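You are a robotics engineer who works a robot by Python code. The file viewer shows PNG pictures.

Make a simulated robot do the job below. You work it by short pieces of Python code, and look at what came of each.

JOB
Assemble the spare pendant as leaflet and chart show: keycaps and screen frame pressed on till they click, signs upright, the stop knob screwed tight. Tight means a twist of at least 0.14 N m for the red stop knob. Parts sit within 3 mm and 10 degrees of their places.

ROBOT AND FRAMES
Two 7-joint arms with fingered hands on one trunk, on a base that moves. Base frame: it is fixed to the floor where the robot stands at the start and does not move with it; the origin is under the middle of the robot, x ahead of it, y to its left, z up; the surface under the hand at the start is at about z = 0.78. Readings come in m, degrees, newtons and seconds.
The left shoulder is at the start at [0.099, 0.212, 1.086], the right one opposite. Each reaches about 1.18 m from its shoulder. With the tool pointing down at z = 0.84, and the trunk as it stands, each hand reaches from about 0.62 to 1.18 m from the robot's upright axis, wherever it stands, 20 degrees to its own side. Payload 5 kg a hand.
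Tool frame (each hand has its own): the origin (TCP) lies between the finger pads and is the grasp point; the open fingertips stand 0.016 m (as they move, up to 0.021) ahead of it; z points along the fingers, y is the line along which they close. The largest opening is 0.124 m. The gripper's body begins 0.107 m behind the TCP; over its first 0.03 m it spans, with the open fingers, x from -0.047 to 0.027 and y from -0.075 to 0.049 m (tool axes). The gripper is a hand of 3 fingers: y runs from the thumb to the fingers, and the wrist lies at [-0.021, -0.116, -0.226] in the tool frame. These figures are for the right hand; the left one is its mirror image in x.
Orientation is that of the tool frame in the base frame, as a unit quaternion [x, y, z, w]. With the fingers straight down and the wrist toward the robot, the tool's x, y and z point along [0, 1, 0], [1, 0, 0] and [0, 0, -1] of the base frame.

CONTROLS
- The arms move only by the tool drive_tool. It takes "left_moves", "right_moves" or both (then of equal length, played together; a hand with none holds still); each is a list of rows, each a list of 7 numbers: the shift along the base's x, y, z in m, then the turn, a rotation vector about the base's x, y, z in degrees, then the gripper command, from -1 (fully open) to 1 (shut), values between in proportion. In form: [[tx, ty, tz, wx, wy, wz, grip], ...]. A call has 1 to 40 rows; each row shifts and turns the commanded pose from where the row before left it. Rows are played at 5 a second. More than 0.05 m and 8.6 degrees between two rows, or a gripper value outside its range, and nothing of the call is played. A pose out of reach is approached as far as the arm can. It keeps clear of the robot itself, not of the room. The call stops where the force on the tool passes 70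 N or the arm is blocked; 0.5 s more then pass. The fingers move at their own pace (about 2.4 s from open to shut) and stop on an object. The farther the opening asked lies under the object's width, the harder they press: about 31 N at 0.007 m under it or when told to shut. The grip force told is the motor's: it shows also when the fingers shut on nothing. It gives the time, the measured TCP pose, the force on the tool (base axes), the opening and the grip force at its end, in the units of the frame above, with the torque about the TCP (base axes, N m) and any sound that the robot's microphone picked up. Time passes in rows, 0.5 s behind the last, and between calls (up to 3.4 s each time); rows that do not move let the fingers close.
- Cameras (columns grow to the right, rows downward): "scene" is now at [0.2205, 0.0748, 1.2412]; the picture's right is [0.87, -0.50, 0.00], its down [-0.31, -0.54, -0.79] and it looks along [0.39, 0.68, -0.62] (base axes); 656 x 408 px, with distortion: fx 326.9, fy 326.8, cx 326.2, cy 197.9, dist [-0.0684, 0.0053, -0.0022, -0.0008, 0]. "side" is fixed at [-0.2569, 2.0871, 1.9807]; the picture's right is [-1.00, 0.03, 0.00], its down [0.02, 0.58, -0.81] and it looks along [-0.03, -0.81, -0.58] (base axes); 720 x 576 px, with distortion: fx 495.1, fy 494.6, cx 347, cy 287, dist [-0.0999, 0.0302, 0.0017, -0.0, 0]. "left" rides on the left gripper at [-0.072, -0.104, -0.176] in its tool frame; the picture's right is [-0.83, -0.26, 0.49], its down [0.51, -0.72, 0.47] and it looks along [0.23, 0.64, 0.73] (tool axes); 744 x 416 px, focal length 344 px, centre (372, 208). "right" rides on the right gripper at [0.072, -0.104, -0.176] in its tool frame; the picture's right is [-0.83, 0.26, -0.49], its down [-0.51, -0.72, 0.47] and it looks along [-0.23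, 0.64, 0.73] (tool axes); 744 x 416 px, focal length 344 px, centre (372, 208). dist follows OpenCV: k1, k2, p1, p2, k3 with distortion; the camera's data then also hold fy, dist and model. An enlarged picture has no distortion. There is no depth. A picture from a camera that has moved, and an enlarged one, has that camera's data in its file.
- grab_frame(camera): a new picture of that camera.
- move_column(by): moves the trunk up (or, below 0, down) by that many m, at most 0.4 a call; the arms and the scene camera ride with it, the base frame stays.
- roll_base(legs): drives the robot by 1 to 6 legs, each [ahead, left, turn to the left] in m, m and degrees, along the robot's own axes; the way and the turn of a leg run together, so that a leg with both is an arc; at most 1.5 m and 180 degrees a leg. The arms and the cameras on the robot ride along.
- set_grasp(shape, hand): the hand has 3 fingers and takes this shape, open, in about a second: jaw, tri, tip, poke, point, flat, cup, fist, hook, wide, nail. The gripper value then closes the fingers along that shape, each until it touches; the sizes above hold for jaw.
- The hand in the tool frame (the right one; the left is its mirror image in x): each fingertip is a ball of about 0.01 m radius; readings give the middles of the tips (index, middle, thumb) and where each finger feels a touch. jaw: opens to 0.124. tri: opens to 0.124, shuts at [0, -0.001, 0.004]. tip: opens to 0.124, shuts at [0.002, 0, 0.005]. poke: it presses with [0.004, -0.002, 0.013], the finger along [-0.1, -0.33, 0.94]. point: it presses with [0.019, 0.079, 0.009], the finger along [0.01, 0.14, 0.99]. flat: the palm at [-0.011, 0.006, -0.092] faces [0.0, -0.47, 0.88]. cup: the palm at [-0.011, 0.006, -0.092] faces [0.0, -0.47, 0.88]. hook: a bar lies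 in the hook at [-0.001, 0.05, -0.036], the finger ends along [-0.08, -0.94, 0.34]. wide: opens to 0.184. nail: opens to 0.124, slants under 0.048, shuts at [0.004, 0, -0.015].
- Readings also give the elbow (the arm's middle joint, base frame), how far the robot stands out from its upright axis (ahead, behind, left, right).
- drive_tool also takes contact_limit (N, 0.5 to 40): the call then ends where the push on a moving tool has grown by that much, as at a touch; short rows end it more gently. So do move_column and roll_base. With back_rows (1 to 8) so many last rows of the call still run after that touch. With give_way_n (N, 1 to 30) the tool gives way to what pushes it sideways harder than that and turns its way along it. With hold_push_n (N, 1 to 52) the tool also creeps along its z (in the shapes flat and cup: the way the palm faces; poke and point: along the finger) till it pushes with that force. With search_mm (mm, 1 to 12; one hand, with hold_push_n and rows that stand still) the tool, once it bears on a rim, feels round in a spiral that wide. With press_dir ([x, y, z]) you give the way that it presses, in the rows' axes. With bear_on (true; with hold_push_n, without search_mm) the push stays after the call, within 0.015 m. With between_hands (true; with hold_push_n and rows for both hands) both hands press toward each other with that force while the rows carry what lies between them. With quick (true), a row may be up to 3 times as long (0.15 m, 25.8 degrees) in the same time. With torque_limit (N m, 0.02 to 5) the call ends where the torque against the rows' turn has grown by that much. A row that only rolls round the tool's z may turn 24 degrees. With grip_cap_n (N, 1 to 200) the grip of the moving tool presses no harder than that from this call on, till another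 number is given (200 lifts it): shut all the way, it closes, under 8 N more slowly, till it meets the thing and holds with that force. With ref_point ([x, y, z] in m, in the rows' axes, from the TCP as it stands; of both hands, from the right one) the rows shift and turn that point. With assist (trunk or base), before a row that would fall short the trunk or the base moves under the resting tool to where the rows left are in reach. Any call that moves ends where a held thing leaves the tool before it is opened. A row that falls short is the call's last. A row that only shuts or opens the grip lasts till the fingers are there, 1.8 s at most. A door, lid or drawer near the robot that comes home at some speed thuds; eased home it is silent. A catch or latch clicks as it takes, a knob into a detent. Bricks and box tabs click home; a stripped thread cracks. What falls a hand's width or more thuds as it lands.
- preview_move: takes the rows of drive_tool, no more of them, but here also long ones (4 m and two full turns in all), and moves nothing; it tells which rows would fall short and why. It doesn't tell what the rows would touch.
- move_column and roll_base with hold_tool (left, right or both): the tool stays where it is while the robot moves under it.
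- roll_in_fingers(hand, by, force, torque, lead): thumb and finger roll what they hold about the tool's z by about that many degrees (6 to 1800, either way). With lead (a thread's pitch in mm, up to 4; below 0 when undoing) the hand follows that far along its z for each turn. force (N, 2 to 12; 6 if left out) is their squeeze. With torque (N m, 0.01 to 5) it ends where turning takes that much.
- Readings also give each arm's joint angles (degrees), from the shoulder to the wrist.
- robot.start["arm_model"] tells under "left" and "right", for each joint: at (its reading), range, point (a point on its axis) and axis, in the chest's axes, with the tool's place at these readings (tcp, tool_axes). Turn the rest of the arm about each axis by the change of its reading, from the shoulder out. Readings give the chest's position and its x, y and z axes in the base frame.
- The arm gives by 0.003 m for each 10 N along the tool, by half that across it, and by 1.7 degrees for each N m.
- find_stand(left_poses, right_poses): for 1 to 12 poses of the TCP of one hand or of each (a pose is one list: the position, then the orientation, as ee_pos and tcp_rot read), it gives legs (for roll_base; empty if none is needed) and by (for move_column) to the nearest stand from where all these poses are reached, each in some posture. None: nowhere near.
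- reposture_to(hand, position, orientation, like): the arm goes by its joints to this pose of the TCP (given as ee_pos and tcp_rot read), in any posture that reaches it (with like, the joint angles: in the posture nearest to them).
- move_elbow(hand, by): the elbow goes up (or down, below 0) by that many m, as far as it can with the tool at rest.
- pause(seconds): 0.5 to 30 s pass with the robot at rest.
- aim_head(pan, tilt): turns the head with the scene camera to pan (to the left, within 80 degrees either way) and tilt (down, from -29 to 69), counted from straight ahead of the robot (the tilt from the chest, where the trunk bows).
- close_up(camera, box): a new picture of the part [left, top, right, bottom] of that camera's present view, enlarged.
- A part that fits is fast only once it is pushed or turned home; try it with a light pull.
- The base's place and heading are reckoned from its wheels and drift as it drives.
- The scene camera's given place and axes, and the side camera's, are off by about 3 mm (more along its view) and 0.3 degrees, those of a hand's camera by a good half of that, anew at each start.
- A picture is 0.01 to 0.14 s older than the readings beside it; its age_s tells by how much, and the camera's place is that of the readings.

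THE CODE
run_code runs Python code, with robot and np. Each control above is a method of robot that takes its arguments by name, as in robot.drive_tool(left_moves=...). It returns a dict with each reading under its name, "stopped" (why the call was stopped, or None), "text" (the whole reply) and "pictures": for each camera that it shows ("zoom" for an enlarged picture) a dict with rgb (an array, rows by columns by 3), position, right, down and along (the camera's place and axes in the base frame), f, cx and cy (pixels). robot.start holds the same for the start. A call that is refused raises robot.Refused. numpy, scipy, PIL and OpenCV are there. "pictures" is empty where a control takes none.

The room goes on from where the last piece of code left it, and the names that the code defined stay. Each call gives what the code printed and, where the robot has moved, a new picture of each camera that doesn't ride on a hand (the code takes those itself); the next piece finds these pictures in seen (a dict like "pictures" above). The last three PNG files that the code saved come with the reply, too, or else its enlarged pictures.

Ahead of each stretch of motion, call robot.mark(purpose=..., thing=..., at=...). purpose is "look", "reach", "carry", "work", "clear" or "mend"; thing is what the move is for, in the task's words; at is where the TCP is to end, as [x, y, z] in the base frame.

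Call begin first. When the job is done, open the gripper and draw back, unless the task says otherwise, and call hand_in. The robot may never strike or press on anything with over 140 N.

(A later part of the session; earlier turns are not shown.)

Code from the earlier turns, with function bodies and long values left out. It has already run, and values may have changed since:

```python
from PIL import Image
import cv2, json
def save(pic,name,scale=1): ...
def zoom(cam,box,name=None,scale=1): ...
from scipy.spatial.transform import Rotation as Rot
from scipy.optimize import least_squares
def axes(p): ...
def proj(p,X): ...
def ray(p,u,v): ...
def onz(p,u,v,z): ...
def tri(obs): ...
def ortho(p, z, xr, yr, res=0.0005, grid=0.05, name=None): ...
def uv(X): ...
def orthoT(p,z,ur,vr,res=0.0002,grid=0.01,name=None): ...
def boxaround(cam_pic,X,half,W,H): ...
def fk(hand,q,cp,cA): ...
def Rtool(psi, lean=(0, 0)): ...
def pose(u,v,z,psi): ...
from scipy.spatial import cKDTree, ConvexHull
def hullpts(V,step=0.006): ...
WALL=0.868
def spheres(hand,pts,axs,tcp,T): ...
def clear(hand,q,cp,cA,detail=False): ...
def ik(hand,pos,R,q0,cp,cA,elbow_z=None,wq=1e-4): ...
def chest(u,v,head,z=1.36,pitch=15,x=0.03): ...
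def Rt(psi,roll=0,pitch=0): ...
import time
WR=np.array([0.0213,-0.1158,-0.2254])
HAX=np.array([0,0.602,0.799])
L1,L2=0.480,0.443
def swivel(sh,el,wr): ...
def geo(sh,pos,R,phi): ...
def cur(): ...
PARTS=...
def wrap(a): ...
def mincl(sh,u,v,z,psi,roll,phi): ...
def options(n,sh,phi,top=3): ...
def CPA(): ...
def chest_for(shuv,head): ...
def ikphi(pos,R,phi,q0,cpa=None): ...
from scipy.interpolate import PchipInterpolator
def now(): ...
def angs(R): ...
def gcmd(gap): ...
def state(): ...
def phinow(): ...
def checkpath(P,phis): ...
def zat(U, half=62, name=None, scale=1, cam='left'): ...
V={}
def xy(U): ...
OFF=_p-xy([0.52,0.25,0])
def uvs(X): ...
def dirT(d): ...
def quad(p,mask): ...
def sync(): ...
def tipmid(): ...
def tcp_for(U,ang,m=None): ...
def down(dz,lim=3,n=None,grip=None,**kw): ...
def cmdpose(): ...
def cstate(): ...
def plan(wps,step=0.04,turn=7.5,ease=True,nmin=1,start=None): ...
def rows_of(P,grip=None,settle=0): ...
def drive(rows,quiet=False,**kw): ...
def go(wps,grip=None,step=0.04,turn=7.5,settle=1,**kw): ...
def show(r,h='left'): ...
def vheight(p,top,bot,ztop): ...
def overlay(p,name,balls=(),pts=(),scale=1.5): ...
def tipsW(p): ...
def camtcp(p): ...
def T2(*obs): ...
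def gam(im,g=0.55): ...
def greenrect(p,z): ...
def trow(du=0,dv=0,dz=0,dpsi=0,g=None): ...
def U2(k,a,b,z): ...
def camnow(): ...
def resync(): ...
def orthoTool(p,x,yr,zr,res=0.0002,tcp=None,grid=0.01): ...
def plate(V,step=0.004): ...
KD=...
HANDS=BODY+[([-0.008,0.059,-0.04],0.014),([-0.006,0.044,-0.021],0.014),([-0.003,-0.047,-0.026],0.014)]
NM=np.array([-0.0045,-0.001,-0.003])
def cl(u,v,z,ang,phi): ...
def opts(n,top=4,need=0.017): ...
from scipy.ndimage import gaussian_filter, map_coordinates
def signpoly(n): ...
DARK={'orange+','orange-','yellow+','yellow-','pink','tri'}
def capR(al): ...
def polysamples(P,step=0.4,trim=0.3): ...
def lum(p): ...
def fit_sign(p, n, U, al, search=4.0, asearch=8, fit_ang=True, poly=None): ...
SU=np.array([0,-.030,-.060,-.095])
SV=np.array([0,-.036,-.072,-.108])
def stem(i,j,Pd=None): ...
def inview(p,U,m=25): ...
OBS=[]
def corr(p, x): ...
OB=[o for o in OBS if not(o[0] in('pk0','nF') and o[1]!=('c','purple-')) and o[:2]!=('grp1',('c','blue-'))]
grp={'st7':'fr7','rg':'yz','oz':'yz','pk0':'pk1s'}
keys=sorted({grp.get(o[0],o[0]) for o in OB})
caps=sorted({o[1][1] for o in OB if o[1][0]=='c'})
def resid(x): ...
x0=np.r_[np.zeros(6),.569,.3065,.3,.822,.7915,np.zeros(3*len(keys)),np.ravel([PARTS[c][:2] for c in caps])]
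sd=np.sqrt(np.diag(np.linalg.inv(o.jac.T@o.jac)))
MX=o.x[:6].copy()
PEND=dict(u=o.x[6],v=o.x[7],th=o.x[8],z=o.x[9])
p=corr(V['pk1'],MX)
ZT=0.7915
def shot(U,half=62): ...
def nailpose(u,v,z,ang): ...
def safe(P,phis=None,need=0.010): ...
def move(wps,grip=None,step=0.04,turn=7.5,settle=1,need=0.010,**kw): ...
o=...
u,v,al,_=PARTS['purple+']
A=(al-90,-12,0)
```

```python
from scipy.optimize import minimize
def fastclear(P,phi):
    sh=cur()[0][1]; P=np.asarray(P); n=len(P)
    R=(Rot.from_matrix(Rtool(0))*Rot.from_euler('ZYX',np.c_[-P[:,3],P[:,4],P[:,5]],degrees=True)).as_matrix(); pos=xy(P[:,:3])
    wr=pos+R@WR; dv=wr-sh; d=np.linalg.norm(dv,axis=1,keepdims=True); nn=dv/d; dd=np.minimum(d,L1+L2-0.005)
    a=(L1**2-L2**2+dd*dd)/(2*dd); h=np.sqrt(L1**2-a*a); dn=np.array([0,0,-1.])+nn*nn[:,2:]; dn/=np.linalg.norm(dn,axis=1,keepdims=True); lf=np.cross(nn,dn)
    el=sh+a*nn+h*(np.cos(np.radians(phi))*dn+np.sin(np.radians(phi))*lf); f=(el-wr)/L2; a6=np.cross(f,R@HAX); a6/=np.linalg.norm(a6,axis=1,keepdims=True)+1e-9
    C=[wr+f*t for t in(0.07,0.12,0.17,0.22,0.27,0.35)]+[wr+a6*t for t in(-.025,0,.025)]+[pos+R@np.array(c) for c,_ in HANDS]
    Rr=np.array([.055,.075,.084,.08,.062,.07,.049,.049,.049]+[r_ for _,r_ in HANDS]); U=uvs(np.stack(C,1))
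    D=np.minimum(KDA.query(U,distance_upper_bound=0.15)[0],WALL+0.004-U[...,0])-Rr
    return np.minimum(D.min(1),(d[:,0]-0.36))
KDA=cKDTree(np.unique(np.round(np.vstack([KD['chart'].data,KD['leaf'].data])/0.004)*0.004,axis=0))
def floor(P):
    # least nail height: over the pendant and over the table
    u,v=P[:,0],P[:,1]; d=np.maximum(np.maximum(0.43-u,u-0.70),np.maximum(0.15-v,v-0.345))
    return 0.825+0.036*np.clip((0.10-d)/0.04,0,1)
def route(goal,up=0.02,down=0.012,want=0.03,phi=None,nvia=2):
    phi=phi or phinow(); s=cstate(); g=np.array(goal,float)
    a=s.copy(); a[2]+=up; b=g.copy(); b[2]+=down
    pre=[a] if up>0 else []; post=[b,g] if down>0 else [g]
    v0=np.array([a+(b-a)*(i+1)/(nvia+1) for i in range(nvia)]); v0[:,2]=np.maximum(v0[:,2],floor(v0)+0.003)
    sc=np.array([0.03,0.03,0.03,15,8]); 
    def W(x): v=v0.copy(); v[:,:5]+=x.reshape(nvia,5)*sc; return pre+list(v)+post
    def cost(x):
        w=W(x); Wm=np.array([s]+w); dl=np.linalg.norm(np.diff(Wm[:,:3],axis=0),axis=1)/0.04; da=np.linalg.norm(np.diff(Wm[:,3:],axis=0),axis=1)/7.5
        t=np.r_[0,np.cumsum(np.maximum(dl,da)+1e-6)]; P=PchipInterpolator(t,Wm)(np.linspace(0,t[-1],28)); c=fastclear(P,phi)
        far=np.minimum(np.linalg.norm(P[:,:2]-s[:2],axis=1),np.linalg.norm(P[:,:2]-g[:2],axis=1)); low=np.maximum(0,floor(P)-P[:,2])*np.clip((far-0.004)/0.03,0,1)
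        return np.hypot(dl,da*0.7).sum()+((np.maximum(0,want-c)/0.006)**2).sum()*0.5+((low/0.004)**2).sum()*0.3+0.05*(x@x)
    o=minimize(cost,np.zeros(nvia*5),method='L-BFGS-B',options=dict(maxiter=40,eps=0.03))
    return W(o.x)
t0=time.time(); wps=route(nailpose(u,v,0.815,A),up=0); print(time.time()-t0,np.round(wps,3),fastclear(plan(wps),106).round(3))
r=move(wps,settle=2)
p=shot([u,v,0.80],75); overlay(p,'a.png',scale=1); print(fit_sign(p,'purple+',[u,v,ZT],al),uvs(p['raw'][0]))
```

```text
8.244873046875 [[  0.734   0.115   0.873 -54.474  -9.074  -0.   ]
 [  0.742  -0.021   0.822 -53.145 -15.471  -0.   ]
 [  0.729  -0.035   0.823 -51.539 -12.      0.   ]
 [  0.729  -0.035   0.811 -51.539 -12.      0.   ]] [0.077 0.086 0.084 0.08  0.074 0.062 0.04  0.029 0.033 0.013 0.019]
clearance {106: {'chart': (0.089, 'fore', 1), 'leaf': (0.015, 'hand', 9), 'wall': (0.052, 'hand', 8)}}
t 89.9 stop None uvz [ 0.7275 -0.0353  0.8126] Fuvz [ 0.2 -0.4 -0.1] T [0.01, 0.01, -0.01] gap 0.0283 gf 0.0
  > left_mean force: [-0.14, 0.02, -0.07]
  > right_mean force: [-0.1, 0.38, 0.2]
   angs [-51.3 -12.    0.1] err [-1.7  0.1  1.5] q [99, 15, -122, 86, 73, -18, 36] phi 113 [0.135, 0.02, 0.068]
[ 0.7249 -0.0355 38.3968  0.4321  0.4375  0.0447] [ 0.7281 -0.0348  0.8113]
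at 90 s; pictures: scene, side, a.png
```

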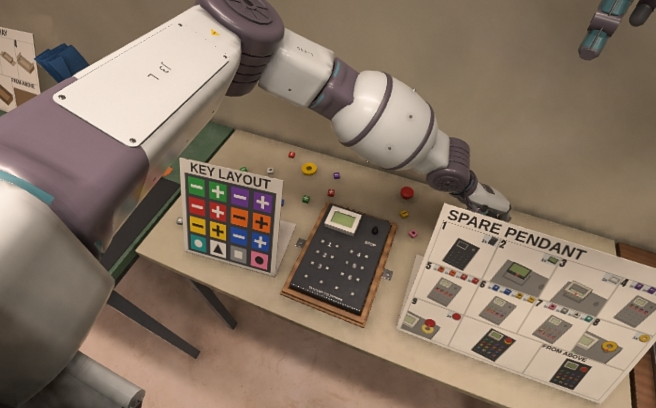

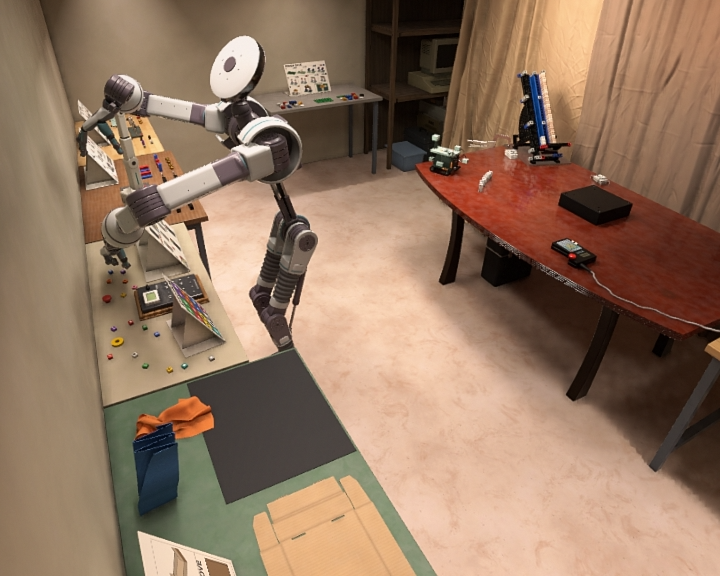

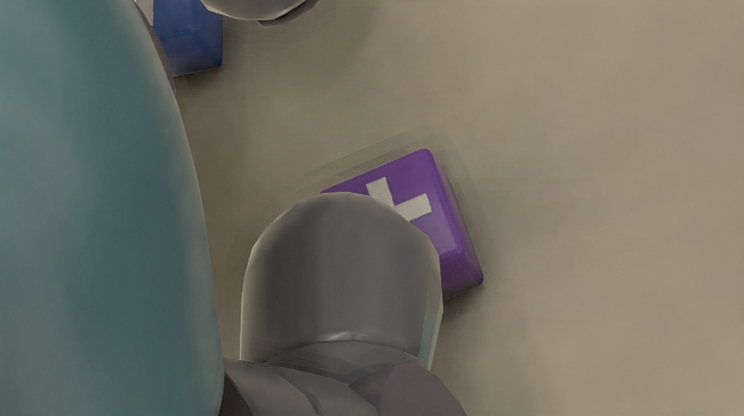

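```python
u,v=0.7252,-0.0362; A=(38.4-90,-12,0)
s=resync(); w=nailpose(u,v,0.790,A)
r=drive(rows_of(plan([w],step=0.008)),quiet=True)
p=shot([u,v,0.79],75); print(fit_sign(p,'purple+',[u,v,ZT],38.4),uvs(p['raw'][0])); overlay(p,'a.png',scale=1)
r=drive([trow(dz=-0.003)]+[trow(dz=-0.001)]*10,contact_limit=2.5); print(r['left_fingertips'])
p=shot([u,v,0.79],75); print(fit_sign(p,'purple+',[u,v,ZT],38.4),uvs(p['raw'][0])); overlay(p,'b.png',scale=1)
```

```text
t 91.4 stop None uvz [ 0.7289 -0.0361  0.7881] Fuvz [ 0.2 -0.1  0.2] T [-0.01, -0.03, -0.01] gap 0.0283 gf 0.0
[ 0.7247 -0.036  38.6654  0.9687  0.9732  0.0556] [ 0.7282 -0.0364  0.787 ]
t 94.1 stop None uvz [ 0.7295 -0.0363  0.7755] Fuvz [0.1 0.4 2.1] T [0.04, 0.01, 0.01] gap 0.0284 gf 0.0
  > left_touch: [-, -, [0.0016, -0.0169, -0.0061]]
   angs [-51.8 -12.1   0.2] err [ 0.7 -1.7  2.4] q [94, 15, -120, 82, 74, -18, 31] phi 110 [0.108, 0.022, 0.067]
[[-0.0034, 0.0236, -0.0156], [0.0129, -0.0044, -0.0573], [-0.0032, -0.0246, -0.0158]]
[ 0.726  -0.0355 38.5714  0.9914  1.      0.0653] [ 0.7302 -0.0368  0.7747]
at 94 s; pictures: scene, side, a.png, b.png
```

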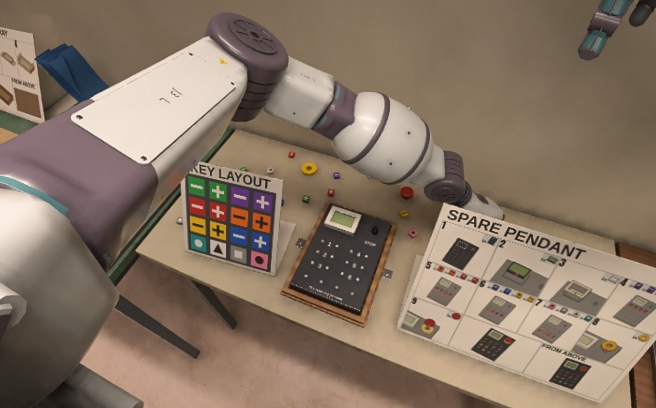

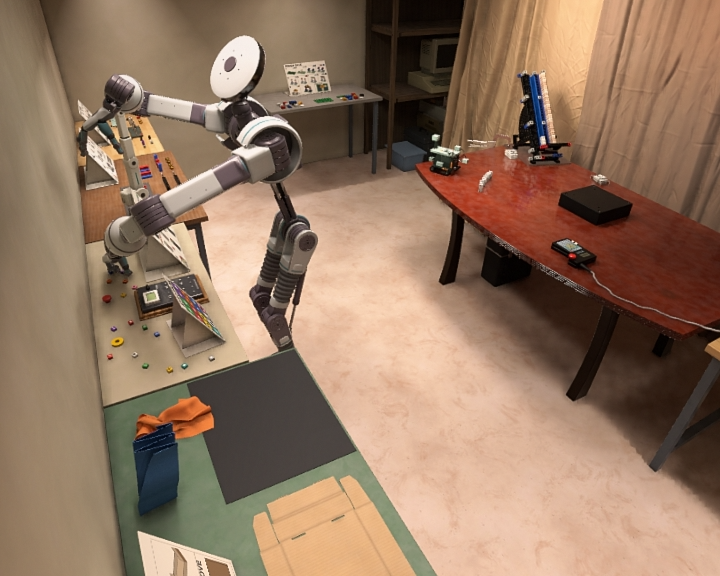

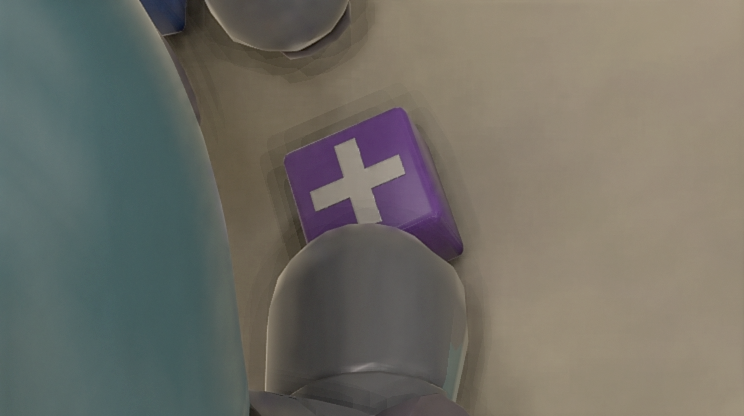

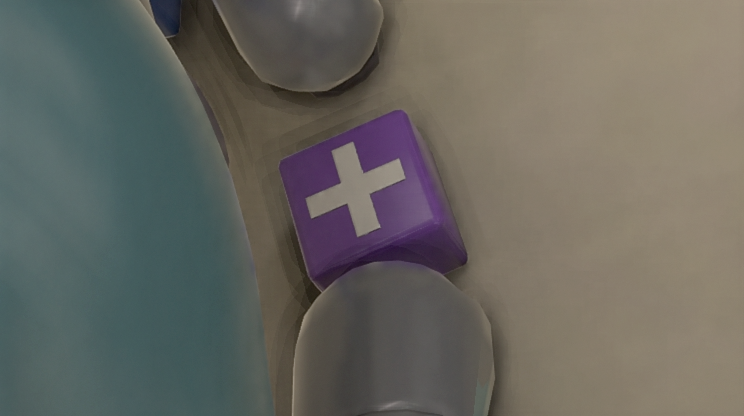

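```python
NM=np.array([-0.0032,-0.0005,-0.0058])
u,v=0.7253,-0.0358
r=drive(rows_of(plan([nailpose(u,v,0.7877,A)],step=0.008),None,1),quiet=True)
r=drive([trow(g=1.0)],grip_cap_n=5); print(r['left_fingertips'])
p0=shot([u,v,0.79],62); print(fit_sign(p0,'purple+',[u,v,ZT],38.4),uvs(p0['raw'][0])); overlay(p0,'a.png',scale=1)
```

```text
t 94.9 stop None uvz [ 0.727  -0.0368  0.7835] Fuvz [-0.2  0.1  0.2] T [-0.01, 0.0, -0.02] gap 0.0287 gf 0.0
t 96.6 stop None uvz [ 0.728  -0.0371  0.7843] Fuvz [ 0.  -0.2  0.5] T [-0.04, 0.0, 0.03] gap 0.0084 gf 4.7
  > left_mean force: [-0.01, 0.01, 0.19]
  > left_touch: [[-0.0008, 0.0065, -0.0062], -, [0.0012, -0.011, -0.0053]]
  > right_mean force: [0.18, -0.07, -0.12]
   angs [-51.8 -12.1   0.2] err [ 0.9 -2.1  2.9] q [95, 15, -119, 83, 74, -18, 31] phi 110 [0.112, 0.021, 0.069]
[[-0.0058, 0.0129, -0.0139], [0.0132, -0.0049, -0.0633], [-0.0027, -0.0187, -0.0162]]
[ 0.7256 -0.035  35.9342  0.5993  0.6161  0.0632] [ 0.7285 -0.0364  0.7835]
at 97 s; pictures: scene, side, a.png
```

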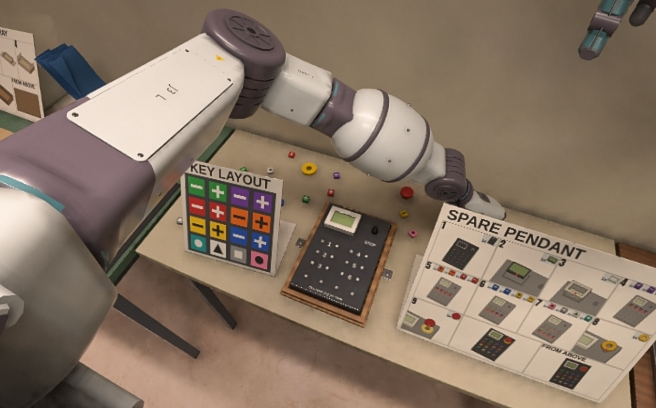

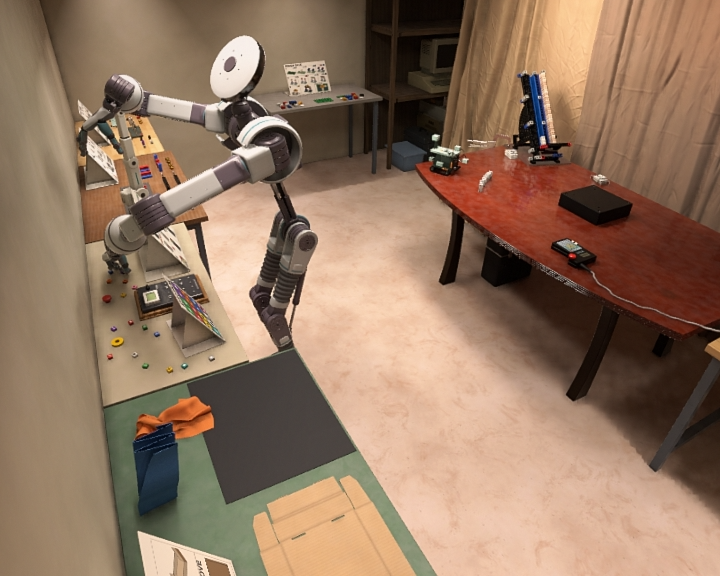

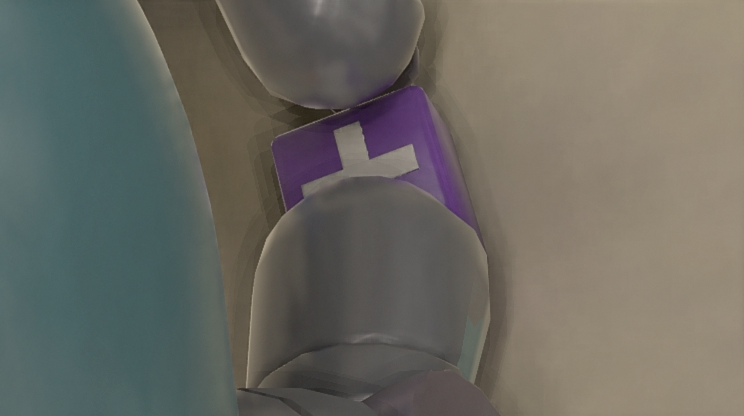

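```python
HBOX=[310,240,434,309]
def handshot():
    p=zoom('left',HBOX); p['tcp']=now(); return corr(p,MX)
def inhand(p,U,al):
    t,R=p['raw']; return R.T@(xy(U)-t),R.T@capR(al)
def capworld(H,pose):
    t,R=pose; C=R@H[1]; d=uvs(C[:,1]+OFF); return uvs(t+R@H[0]),np.degrees(np.arctan2(d[1],d[0])),np.degrees(np.arccos(C[2,2]))
h0=handshot(); o=fit_sign(h0,'purple+',[u,v,ZT],37); H=inhand(h0,[o[0],o[1],ZT],o[2]); print(o,H[0])
robot.mark(purpose='carry',thing='purple plus keycap',at=[float(x) for x in xy(stem(0,3))])
r=drive([trow(dz=0.005),trow(dz=0.008),trow(dz=0.006),trow()])
h1=handshot(); U,al,tilt=capworld(H,h1['raw']); o=fit_sign(h1,'purple+',U,al,search=2); print(U,al,tilt,o)
Image.fromarray(np.hstack([gam(h0['rgb'][:,150:620],0.7),gam(h1['rgb'][:,150:620],0.7)])).save('a.png')
```

```text
[ 0.7256 -0.035  35.9595  0.6054  0.6161  0.0574] [-0.003  -0.0029 -0.0075]
t 97.7 stop None uvz [ 0.7288 -0.0366  0.8008] Fuvz [-0.2 -0.5  0.3] T [0.02, 0.0, -0.01] gap 0.0083 gf 4.9
  > left_touch: [[-0.0007, 0.0066, -0.0063], -, [0.0022, -0.0118, -0.0062]]
   angs [-51.8 -12.1   0.2] err [ 1.6 -1.6  0.4] q [96, 16, -119, 85, 74, -20, 32] phi 110 [0.118, 0.024, 0.069]
[ 0.7249 -0.034   0.8094] 36.0102103128417 0.09518102645500727 [ 0.7248 -0.034  35.7058  0.6289  0.6071  0.0641]
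at 98 s; pictures: scene, side, a.png
```

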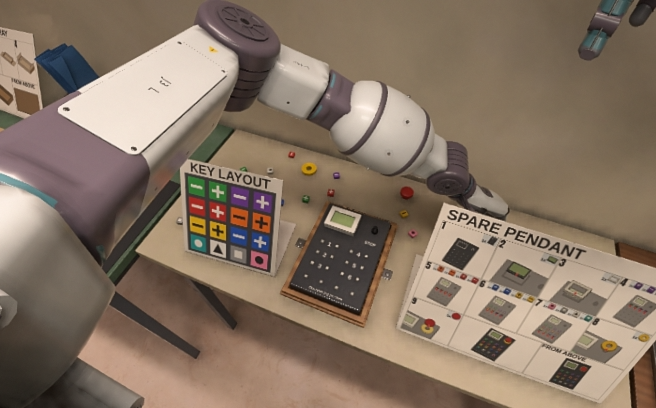

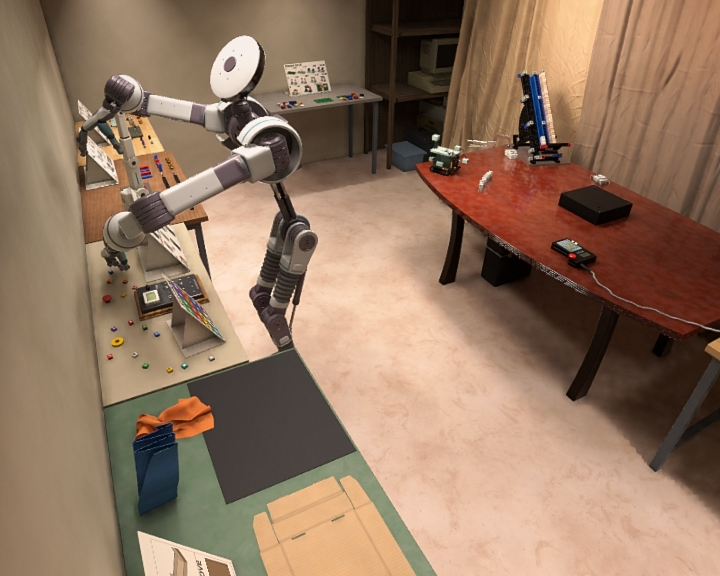

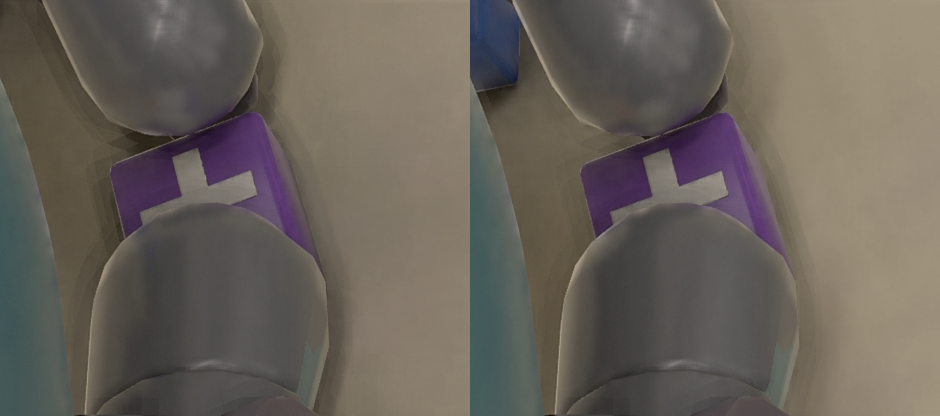

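```python
CAPH=0.0105
def wire(im,p,c,C,s=1,col=(0,255,0),hw=0.0083,h=CAPH,n=None):
    T=np.array([c+C@[a*hw,b*hw,0] for a,b in((1,1),(-1,1),(-1,-1),(1,-1))]); B=T-C[:,2]*h
    f=lambda X:np.round(proj(p,X)*s*16-8).astype(np.int32)
    cv2.polylines(im,[f(T),f(B)],True,col,1,cv2.LINE_AA,4)
    for a,b in zip(f(T),f(B)): cv2.line(im,tuple(map(int,a)),tuple(map(int,b)),col,1,cv2.LINE_AA,4)
    if n: cv2.polylines(im,[f(np.array([c+C@[a/1000,b/1000,0] for a,b in signpoly(n)]))],True,(255,0,0),1,cv2.LINE_AA,4)
    return im
def place_pose(H,U,psi,sym,dz):
    # tool pose that puts the held cap level, upright, top centre at U+dz
    best=None
    for k in range(int(360/sym)):
        R=capR(PEND['th']+k*sym)@H[1].T; a=angs(R)
        if best is None or abs(wrap(a[0]-psi))<abs(wrap(best[0][0]-psi)): best=(a,R)
    a,R=best; return list(uvs(xy(np.array(U)+[0,0,dz])-R@H[0]))+list(a)
goal=place_pose(H,stem(0,3),0,90,CAPH+0.012); print(np.round(goal,4))
wps=route(goal,up=0.0); print(np.round(wps,3))
r=move(wps,step=0.035,settle=2)
h2=handshot(); U,al,tilt=capworld(H,h2['raw']); o=fit_sign(h2,'purple+',U,al,search=2); print(U,al,tilt,o)
t,R=h2['raw']; im=wire(gam(h2['rgb'],0.7),h2,t+R@H[0],R@H[1],n='purple+')
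Image.fromarray(im).save('a.png')
pS=shot(stem(0,3)+[-0.012,0,0.005],150); overlay(pS,'b.png',pts=[xy(stem(i,j)) for i in range(4) for j in range(4)],scale=1)
z1=zat(stem(0,3)+[0,0,0.012],55,cam='scene'); z2=zat(stem(0,3)+[0,0,0.012],60,cam='side')
def crop(p,U,hw,hh,s=2):
    q=proj(p,xy(U)); return gam(cv2.resize(cv2.getRectSubPix(p['rgb'],(2*hw,2*hh),(float(q[0]),float(q[1]))),None,fx=s,fy=s,interpolation=cv2.INTER_CUBIC),0.75)
Image.fromarray(np.hstack([crop(z1,U,110,90),crop(z2,U,110,90)])).save('c.png')
```

```text
[  0.5714   0.2005   0.8367   2.5965 -12.085    0.2551]
[[  0.717   0.003   0.838 -52.618 -27.758   0.085]
 [  0.638   0.121   0.866 -24.949 -19.03    0.17 ]
 [  0.571   0.2     0.849   2.597 -12.085   0.255]
 [  0.571   0.2     0.837   2.597 -12.085   0.255]]
t 101.1 stop None uvz [0.5716 0.1983 0.8356] Fuvz [ 0.5 -0.4  0.8] T [-0.02, -0.01, 0.02] gap 0.0081 gf 5.0
  > left_mean force: [0.08, 0.05, -0.14]
  > left_touch: [[0.0002, 0.0058, -0.0055], -, [0.0019, -0.0113, -0.0063]]
  > right_mean force: [-0.12, 0.21, 0.07]
   angs [  2.3 -12.1   0.1] err [ 0.2 -2.2 -1.1] q [72, 51, -97, 129, 13, -68, 100] phi 87 [0.083, 0.099, 0.223]
[0.5688 0.1974 0.8436] 89.87459894472765 0.11023545657837 [ 0.5683  0.197  88.2075  0.5884  0.5893  0.0694]
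at 101 s; pictures: scene, side, a.png, b.png, c.png
```

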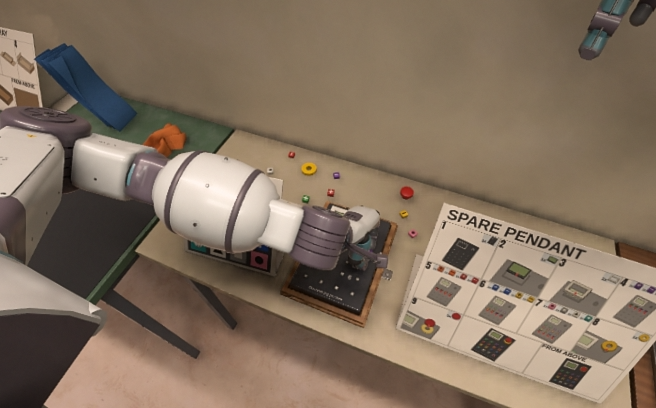

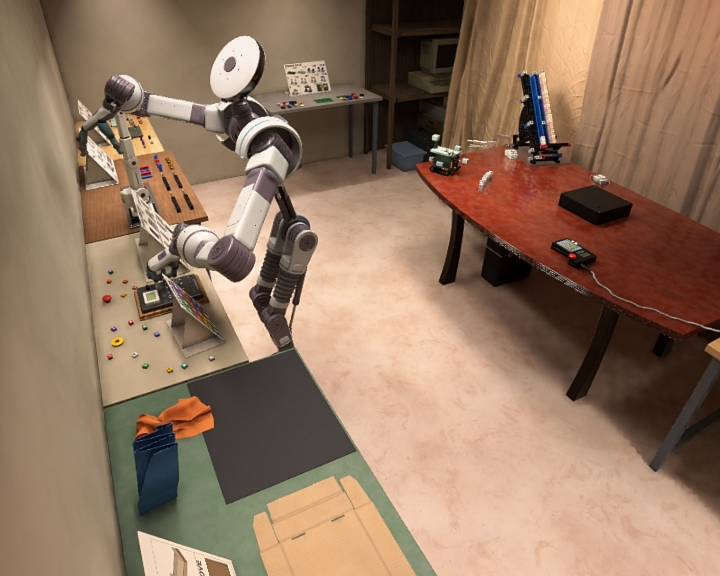

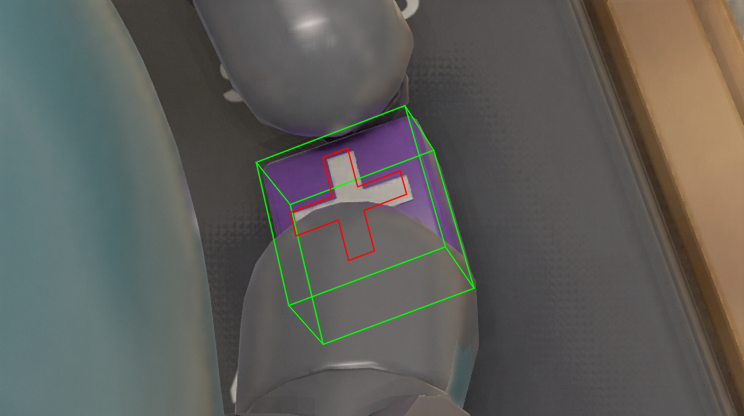

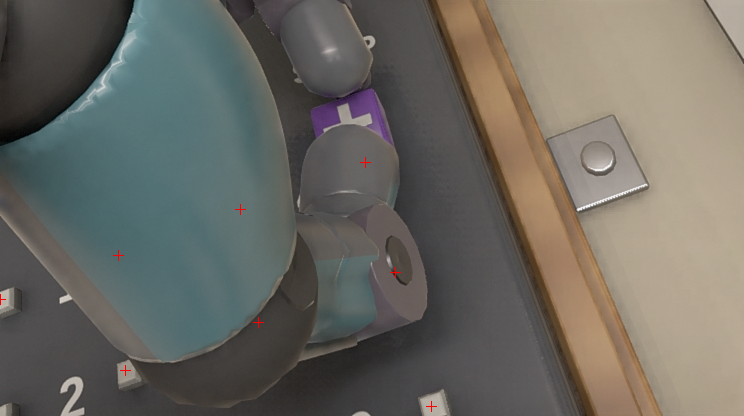

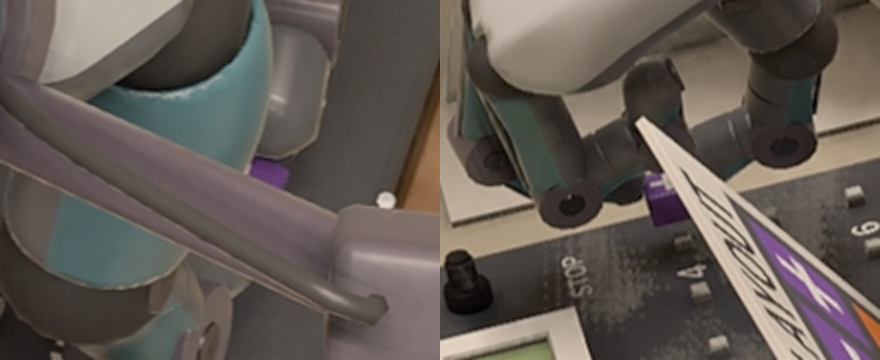

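```python
DONE=set()
def register(verbose=False):
    # shift (du,dv,dz) of the pendant as this rest pose of the hand camera sees it
    full=corr(robot.grab_frame(camera='left')['pictures']['left'],MX); obs=[]
    for i in range(4):
        for j in range(4):
            if (i,j) in DONE: continue
            U=stem(i,j); q=proj(full,xy(U))
            if not(12<q[0]<732 and 12<q[1]<404): continue
            x,y=int(q[0]),int(q[1]); patch=full['rgb'][max(y-9,0):y+10,max(x-9,0):x+10].astype(float).min(2)
            if patch.max()-np.percentile(patch,15)<35: continue
            p=corr(zoom('left',boxaround(full,xy(U),62,744,416)),MX); o=fit_sign(p,'stem',U,PEND['th'],search=2.5,fit_ang=False)
            if o is not None and o[3]>0.7 and o[4]>0.55: obs.append((i,j,p,proj(p,xy([o[0],o[1],U[2]])),o))
    def f(d): 
        e=[(proj(p,xy(stem(i,j)+d))-q)/p['f']*0.23/0.00015 for i,j,p,q,o in obs]
        return np.r_[np.ravel(e),d/0.0012]
    d=least_squares(f,np.zeros(3),x_scale=1e-3,loss='soft_l1').x
    print('stems',[(i,j) for i,j,*_ in obs],'shift mm',np.round(d*1000,2),'rms',np.round(np.sqrt(np.mean(f(d)[:-3]**2))*0.15,2) if obs else None)
    return d,len(obs)
def capnow(n,H,name=None):
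    h=handshot(); U,al,tilt=capworld(H,h['raw']); o=fit_sign(h,n,U,al,search=2,asearch=6,fit_ang=n not in('pink','teal'))
    H2=inhand(h,[o[0],o[1],U[2]],o[2]); print('cap',np.round([o[0]*1000,o[1]*1000,U[2]*1000,o[2]],1),'crept',np.round((H2[0]-H[0])*1000,1),'score',o[3:5].round(2))
    if name:
        t,R=h['raw']; Image.fromarray(wire(gam(h['rgb'],0.7),h,t+R@H2[0],R@H2[1],n=n)[:,130:620]).save(name)
    return np.array([o[0],o[1],U[2]]),o[2],H2,h
d,k=register(); U,al,H2,h=capnow('purple+',H)
e=stem(0,3)+d-U; dpsi=wrap((PEND['th']-al+45)%90-45); print(e*1000,dpsi)
gap=-e[2]-CAPH
robot.mark(purpose='work',thing='purple plus keycap',at=[float(x) for x in xy(stem(0,3))])
r=drive([trow(e[0],e[1],-(gap-0.003),dpsi),trow(),trow()])
d,k=register(); U,al,H2,h=capnow('purple+',H2,'a.png'); e=stem(0,3)+d-U; print(e*1000)
```

```text
stems [(1, 0), (1, 1), (2, 3)] shift mm [ 0.    0.04 -0.24] rms 0.03
cap [568.3 197.  843.6  88.2] crept [-0.3 -0.5  0.1] score [0.59 0.59]
[  0.2679   2.0645 -21.6527] 2.013654679580185
t 101.8 stop None uvz [0.5719 0.1983 0.8273] Fuvz [ 0.4  0.1 -0.4] T [-0.02, 0.0, -0.04] gap 0.0081 gf 5.3
  > left_mean force: [0.43, 0.36, 0.02]
  > left_touch: [[-0.0005, 0.0063, -0.0057], -, [0.0014, -0.0113, -0.0054]]
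  > right_mean force: [-0.04, 0.51, -0.13]
   angs [  4.3 -12.1   0.4] err [ 0.3 -4.3 -1.2] q [71, 50, -97, 128, 12, -70, 102] phi 87 [0.08, 0.1, 0.222]
stems [(1, 1), (2, 3)] shift mm [-0.55  2.29 -0.57] rms 0.09
cap [568.9 200.6 835.8  90.2] crept [ 0. -0. -0.] score [0.6  0.58]
[ -0.8625   0.6802 -14.2294]
at 102 s; pictures: scene, side, a.png
```

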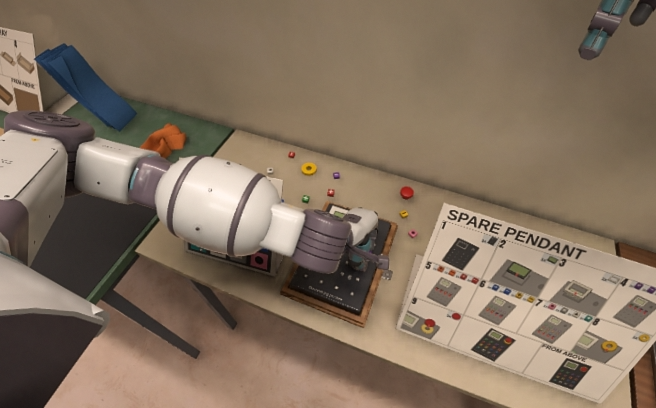

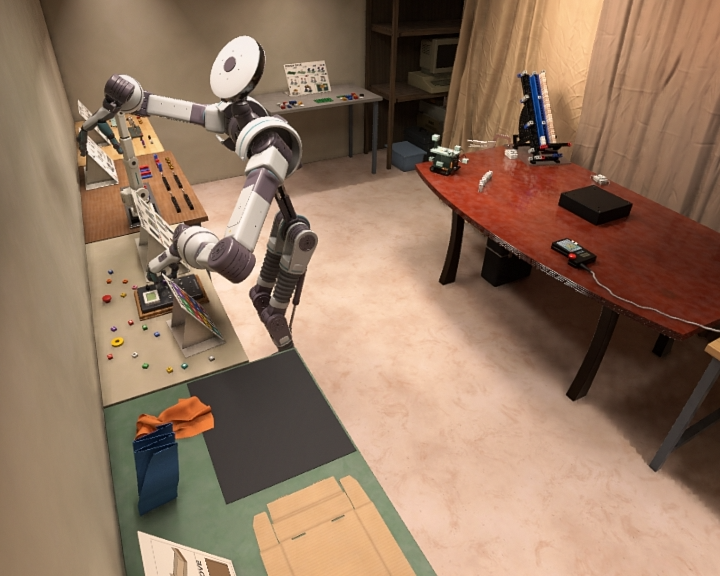

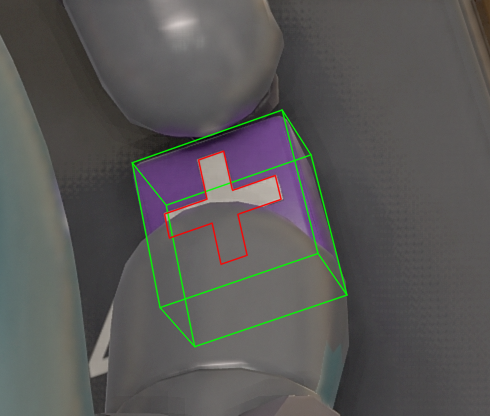

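```python
r=drive([trow(e[0],e[1],-0.0008)]+[trow(dz=-0.001)]*11,contact_limit=2.5)
d,k=register(); U,al,H3,h=capnow('purple+',H2,'a.png'); e=stem(0,3)+d-U; print(e*1000)
z2=zat(stem(0,3)+[0,0,0.005],60,cam='side'); z1=zat(stem(0,3)+[0,0,0.005],55,cam='scene')
Image.fromarray(np.hstack([crop(z1,U,110,90),crop(z2,U,110,90)])).save('c.png')
```

```text
t 103.5 stop stopped in row 6 (left hand): the force on the tool changed by as much as was asked; the commanded pose now lies on the row's line, as far along as the tool got uvz [0.5715 0.2006 0.8266] Fuvz [-0.8 -1.   0.3] T [0.03, 0.03, 0.0] gap 0.0081 gf 5.1
  > left_touch: [[-0.0013, 0.0065, -0.0062], -, [0.0009, -0.0109, -0.0057]]
  > stopped in row 6 (left hand): the force on the tool changed by as much as was asked; the commanded pose now lies on the row's line, as far along as the tool got
   angs [  4.3 -12.1   0.4] err None q [70, 50, -97, 128, 12, -69, 102] phi 87 [0.08, 0.101, 0.223]
stems [(1, 0)] shift mm [0.35 0.42 0.45] rms 0.01
cap [568.5 201.  834.2  92. ] crept [ 0.1  0.2 -0. ] score [0.6  0.59]
[  0.3477  -1.5937 -11.6073]
at 104 s; pictures: scene, side, a.png, c.png
```

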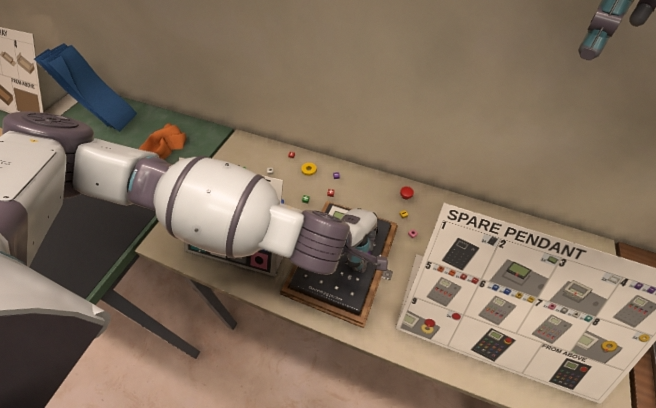

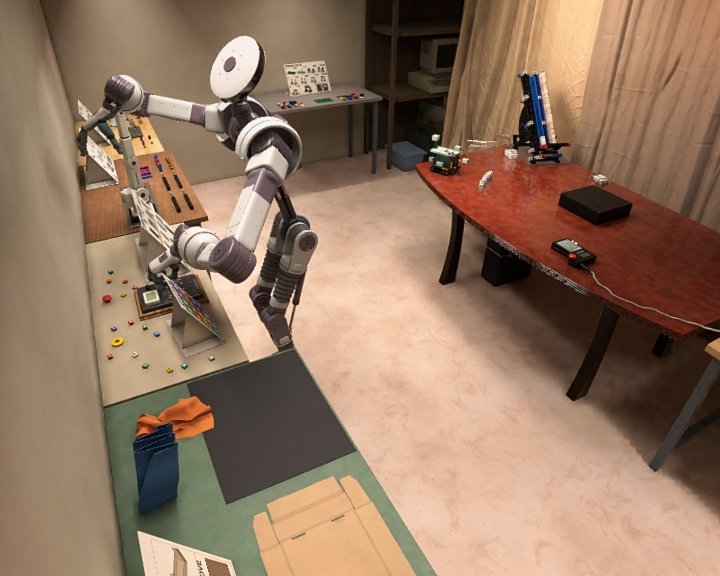

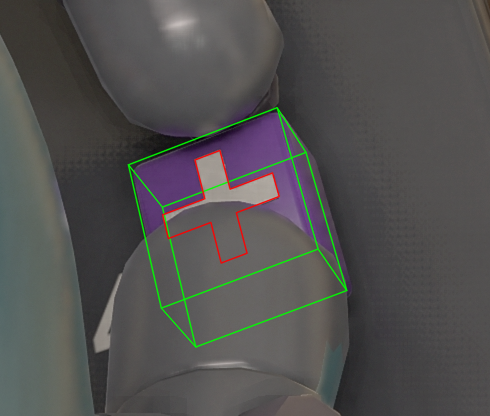

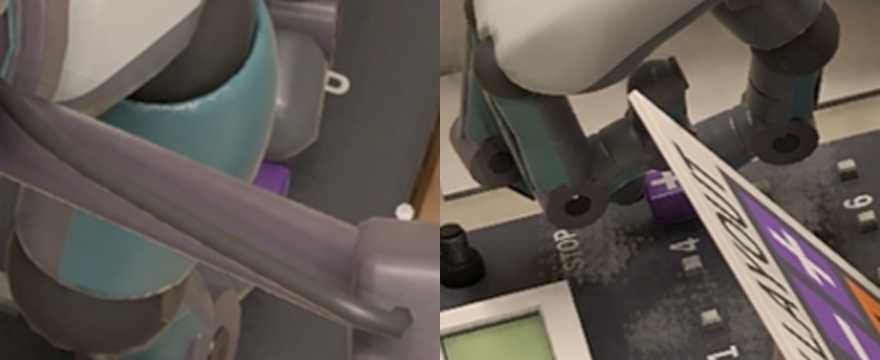

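```python
def shifted(p,x):
    q=dict(p); q['position']=p['position']+x[:3]; A=axes(p)@Rot.from_rotvec(x[3:6]).as_matrix().T; q['right'],q['down'],q['along']=A; return q
p=V['pkS2']; ob=[]
for i in range(4):
    for j in range(4):
        U=stem(i,j)+[0,-0.004,0]
        if inview(p,U,8):
            o=fit_sign(p,'stem',U,0.2,search=4,fit_ang=False)
            if o[3]>0.6: ob.append((stem(i,j),proj(p,xy([o[0],o[1],U[2]]))))
f=lambda x:np.r_[np.ravel([(proj(shifted(p,x),xy(U))-q)/0.3 for U,q in ob]),x[:3]/0.005,x[3:]/0.006]
o=least_squares(f,np.zeros(6),x_scale=1e-3,loss='soft_l1'); print(len(ob),o.x,np.round(o.fun[:-6]*0.3,1)); REFP=shifted(p,o.x)
def patch(p,U,hu,hv,res=0.1):
    X,Y=np.meshgrid(np.arange(-hu,hu+1e-6,res),np.arange(-hv,hv+1e-6,res),indexing='ij')
    q=proj(p,xy(np.stack([U[0]+X/1000,U[1]+Y/1000,np.full_like(X,U[2])],-1)))-0.5
    return map_coordinates(lum(p),[q[...,1],q[...,0]],order=1,cval=40).astype(np.float32)
ZP=PEND['z']-0.0045
FEAT={'1':(0.5675,0.288),'2':(0.5375,0.288),'3':(0.5075,0.288),'4':(0.5675,0.217),'5':(0.5375,0.217),'6':(0.5075,0.217),'S':(0.604,0.209),'P':(0.604,0.191)}
for i,vv in enumerate(np.arange(0.284,0.212,-0.012)): FEAT['t%d'%i]=(0.4525,vv)
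def match(p,k,zp,search=2.5):
    U=np.r_[FEAT[k],zp]; hu,hv=(6,5) if k[0]!='t' else (4,6)
    T=patch(REFP,U,hu,hv); I=gaussian_filter(patch(p,U,hu+search,hv+search),2.5); c=cv2.matchTemplate(I,T,cv2.TM_CCOEFF_NORMED); i,j=np.unravel_index(c.argmax(),c.shape)
    if not(0<i<c.shape[0]-1 and 0<j<c.shape[1]-1): return U,0
    di=(c[i-1,j]-c[i+1,j])/(2*(c[i-1,j]-2*c[i,j]+c[i+1,j])); dj=(c[i,j-1]-c[i,j+1])/(2*(c[i,j-1]-2*c[i,j]+c[i,j+1]))
    return U+np.array([(i+di)*0.1-search,(j+dj)*0.1-search,0])/1000,c[i,j]
# height of the stems from digit/stem parallax in earlier hand pictures
for k,ks,ss in (('st7','45S',[(0,2),(0,3)]),('fr5','23',[(1,1),(2,0)]),('fr4','3',[(1,1),(2,0)])):
    p=corr(V[k],MX); ds=np.mean([fit_sign(p,'stem',stem(*s_),0.2,search=3,fit_ang=False)[:2]-stem(*s_)[:2] for s_ in ss],0)
    for hz in (0.004,0.005,0.006): print(k,hz,[(c,np.round((match(p,c,PEND['z']-hz,4)[0][:2]-FEAT[c]-ds)*1000,2),round(float(match(p,c,PEND['z']-hz,4)[1]),2)) for c in ks])
im=orthoT(REFP,ZP,[0.44,0.62],[0.17,0.33],res=0.0004,grid=0.02,name='a.png')
```

```text
16 [ 0.0031  0.0005 -0.003   0.0042  0.0031  0.0019] [-0.  -0.1 -0.   0.1  0.1  0.  -1.6 -0.4  0.   0.  -0.1 -0.   0.1  0.1  0.   0.1  0.  -0.2  0.1  0.2  0.1  0.  -0.   0.1 -0.  -0.2 -0.1 -0.   0.  -0.1  0.2
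  0.1]
st7 0.004 [('4', array([0.3 , 0.35]), 0.99), ('5', array([0.51, 0.31]), 0.62), ('S', array([0.13, 0.41]), 0.98)]
st7 0.005 [('4', array([-0.06,  0.28]), 0.99), ('5', array([0.09, 0.23]), 0.63), ('S', array([-0.09,  0.3 ]), 0.98)]
st7 0.006 [('4', array([-0.41,  0.22]), 0.99), ('5', array([-0.27,  0.15]), 0.63), ('S', array([-0.32,  0.21]), 0.99)]
fr5 0.004 [('2', array([ 0.93, -0.25]), 0.86), ('3', array([ 1.16, -0.17]), 0.99)]
fr5 0.005 [('2', array([-0.16,  0.06]), 0.87), ('3', array([-0.02,  0.13]), 0.99)]
fr5 0.006 [('2', array([-1.25,  0.37]), 0.88), ('3', array([-1.2 ,  0.44]), 0.99)]
fr4 0.004 [('3', array([ 1.12, -0.18]), 1.0)]
fr4 0.005 [('3', array([0.  , 0.07]), 1.0)]
fr4 0.006 [('3', array([-1.11,  0.33]), 1.0)]
at 104 s; pictures: a.png
```

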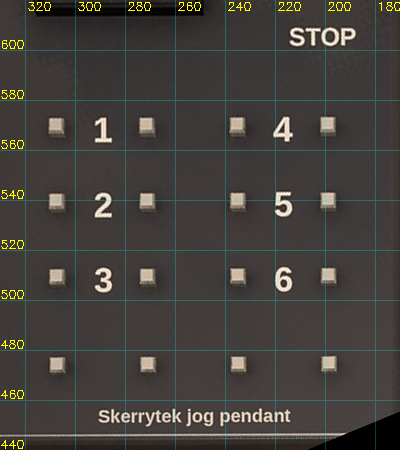

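```python
ZP=PEND['z']-0.005
def register(verbose=True):
    full=corr(robot.grab_frame(camera='left')['pictures']['left'],MX); obs=[]; Z=[]
    feats=[(('s',i,j),stem(i,j)) for i in range(4) for j in range(4) if (i,j) not in DONE]+[(k,np.r_[FEAT[k],ZP]) for k in FEAT]
    for k,U in feats:
        q=proj(full,xy(U))
        if not(10<q[0]<734 and 8<q[1]<408) or (xy(U)-full['position'])@full['along']<0: continue
        x,y=int(q[0]),int(q[1]); pt=full['rgb'][max(y-9,0):y+10,max(x-9,0):x+10].astype(float).min(2)
        if pt.max()-np.percentile(pt,15)<25: continue
        p=next((z for z in Z if inview(z,U,75)),None)
        if p is None: p=corr(zoom('left',boxaround(full,xy(U),80,744,416)),MX); Z.append(p)
        if k[0]=='s':
            o=fit_sign(p,'stem',U,PEND['th'],search=3,fit_ang=False)
            if o is not None and o[3]>0.66 and o[4]>0.5: obs.append((k,U,p,proj(p,xy([o[0],o[1],U[2]]))))
        else:
            X,c=match(p,k,ZP,3.5)
            if c>0.85: obs.append((k,U,p,proj(p,xy(X))))
    def f(d): 
        e=[(proj(p,xy(U+d))-q)/p['f']*0.23/0.00015 for k,U,p,q in obs]
        return np.r_[np.ravel(e),d/0.0011]
    o=least_squares(f,np.zeros(3),x_scale=1e-3,loss='soft_l1'); d=o.x
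    if verbose: print('marks',len(obs),'shift mm',np.round(d*1000,2),'sd',np.round(np.sqrt(np.diag(np.linalg.inv(o.jac.T@o.jac)))*1000,2),'max res',np.round(np.abs(f(d)[:-3]).max()*0.15,2) if obs else None)
    return d,len(obs)
d,k=register(); e=stem(0,3)+d-U; print(e*1000)
```

```text
marks 8 shift mm [0.45 0.75 0.06] sd [0.09 0.12 0.23] max res 1.49
[95.4448  5.1202  0.0647]
at 104 s; pictures: 245_zoom.png, 246_zoom.png, 247_zoom.png
```

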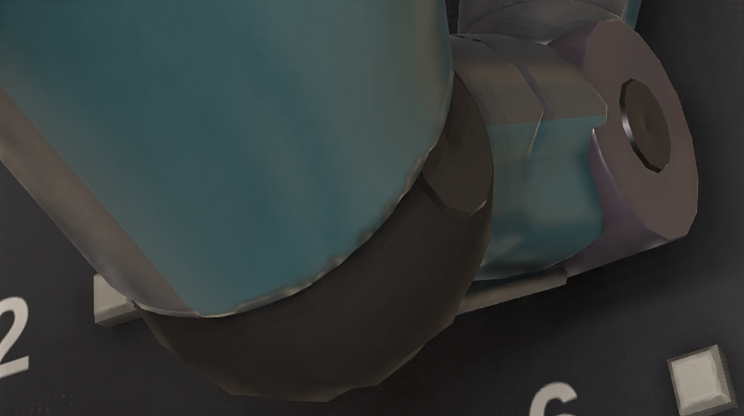

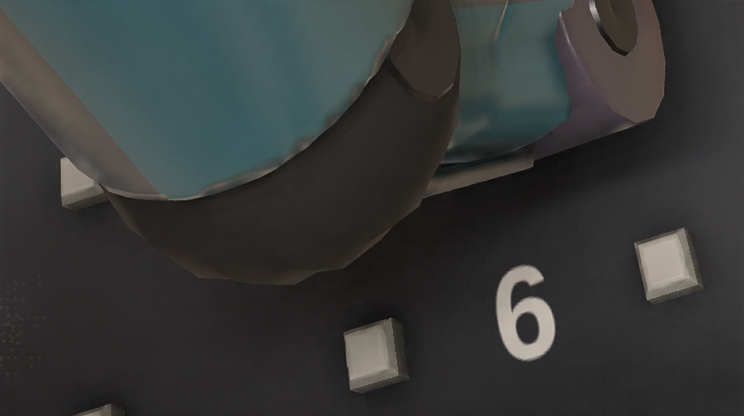

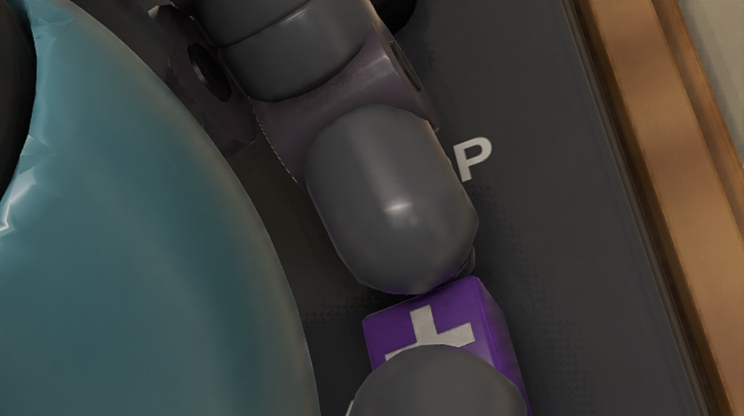

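```python
def measure(n,H,ij,name=None):
    d,k=register(); U,al,H2,h=capnow(n,H,name); e=stem(*ij)+d-U; print('  to stem mm',np.round(e*1000,2))
    if not name: Image.fromarray(np.zeros((8,8,3),np.uint8)).save('z.png')
    return e,wrap((PEND['th']-al+45)%90-45),H2
r=drive([trow(-0.0002,-0.0012,0.0005,-1),trow()]+[trow(dz=-0.0008)]*9,contact_limit=4)
e,dpsi,H3=measure('purple+',H3,(0,3),'a.png')
z2=zat(stem(0,3)+[0,0,0.005],60,cam='side'); z1=zat(stem(0,3)+[0,0,0.005],55,cam='scene')
Image.fromarray(np.hstack([crop(z1,stem(0,3)+[0,0,0.005],110,90),crop(z2,stem(0,3)+[0,0,0.005],110,90)])).save('c.png')
```

```text
t 106.3 stop stopped in row 11 (left hand): the force on the tool changed by as much as was asked; the commanded pose now lies on the row's line, as far along as the tool got uvz [0.5714 0.2009 0.8229] Fuvz [ 0.4 -0.3  0.9] T [0.0, 0.01, -0.03] gap 0.0082 gf 4.8
  > left_touch: [[-0.0004, 0.0063, -0.0061], -, [0.0023, -0.0107, -0.0063]]
  > stopped in row 11 (left hand): the force on the tool changed by as much as was asked; the commanded pose now lies on the row's line, as far along as the tool got
   angs [  3.2 -12.1   0.1] err None q [70, 50, -97, 128, 12, -68, 101] phi 87 [0.079, 0.102, 0.223]
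marks 6 shift mm [-0.71 -0.12 -1.15] sd [0.11 0.16 0.3 ] max res 0.25
cap [567.9 199.3 830.   91.1] crept [-0.1  0.   0. ] score [0.6  0.59]
  to stem mm [-0.1  -0.38 -9.01]
at 106 s; pictures: scene, side, a.png, c.png
```

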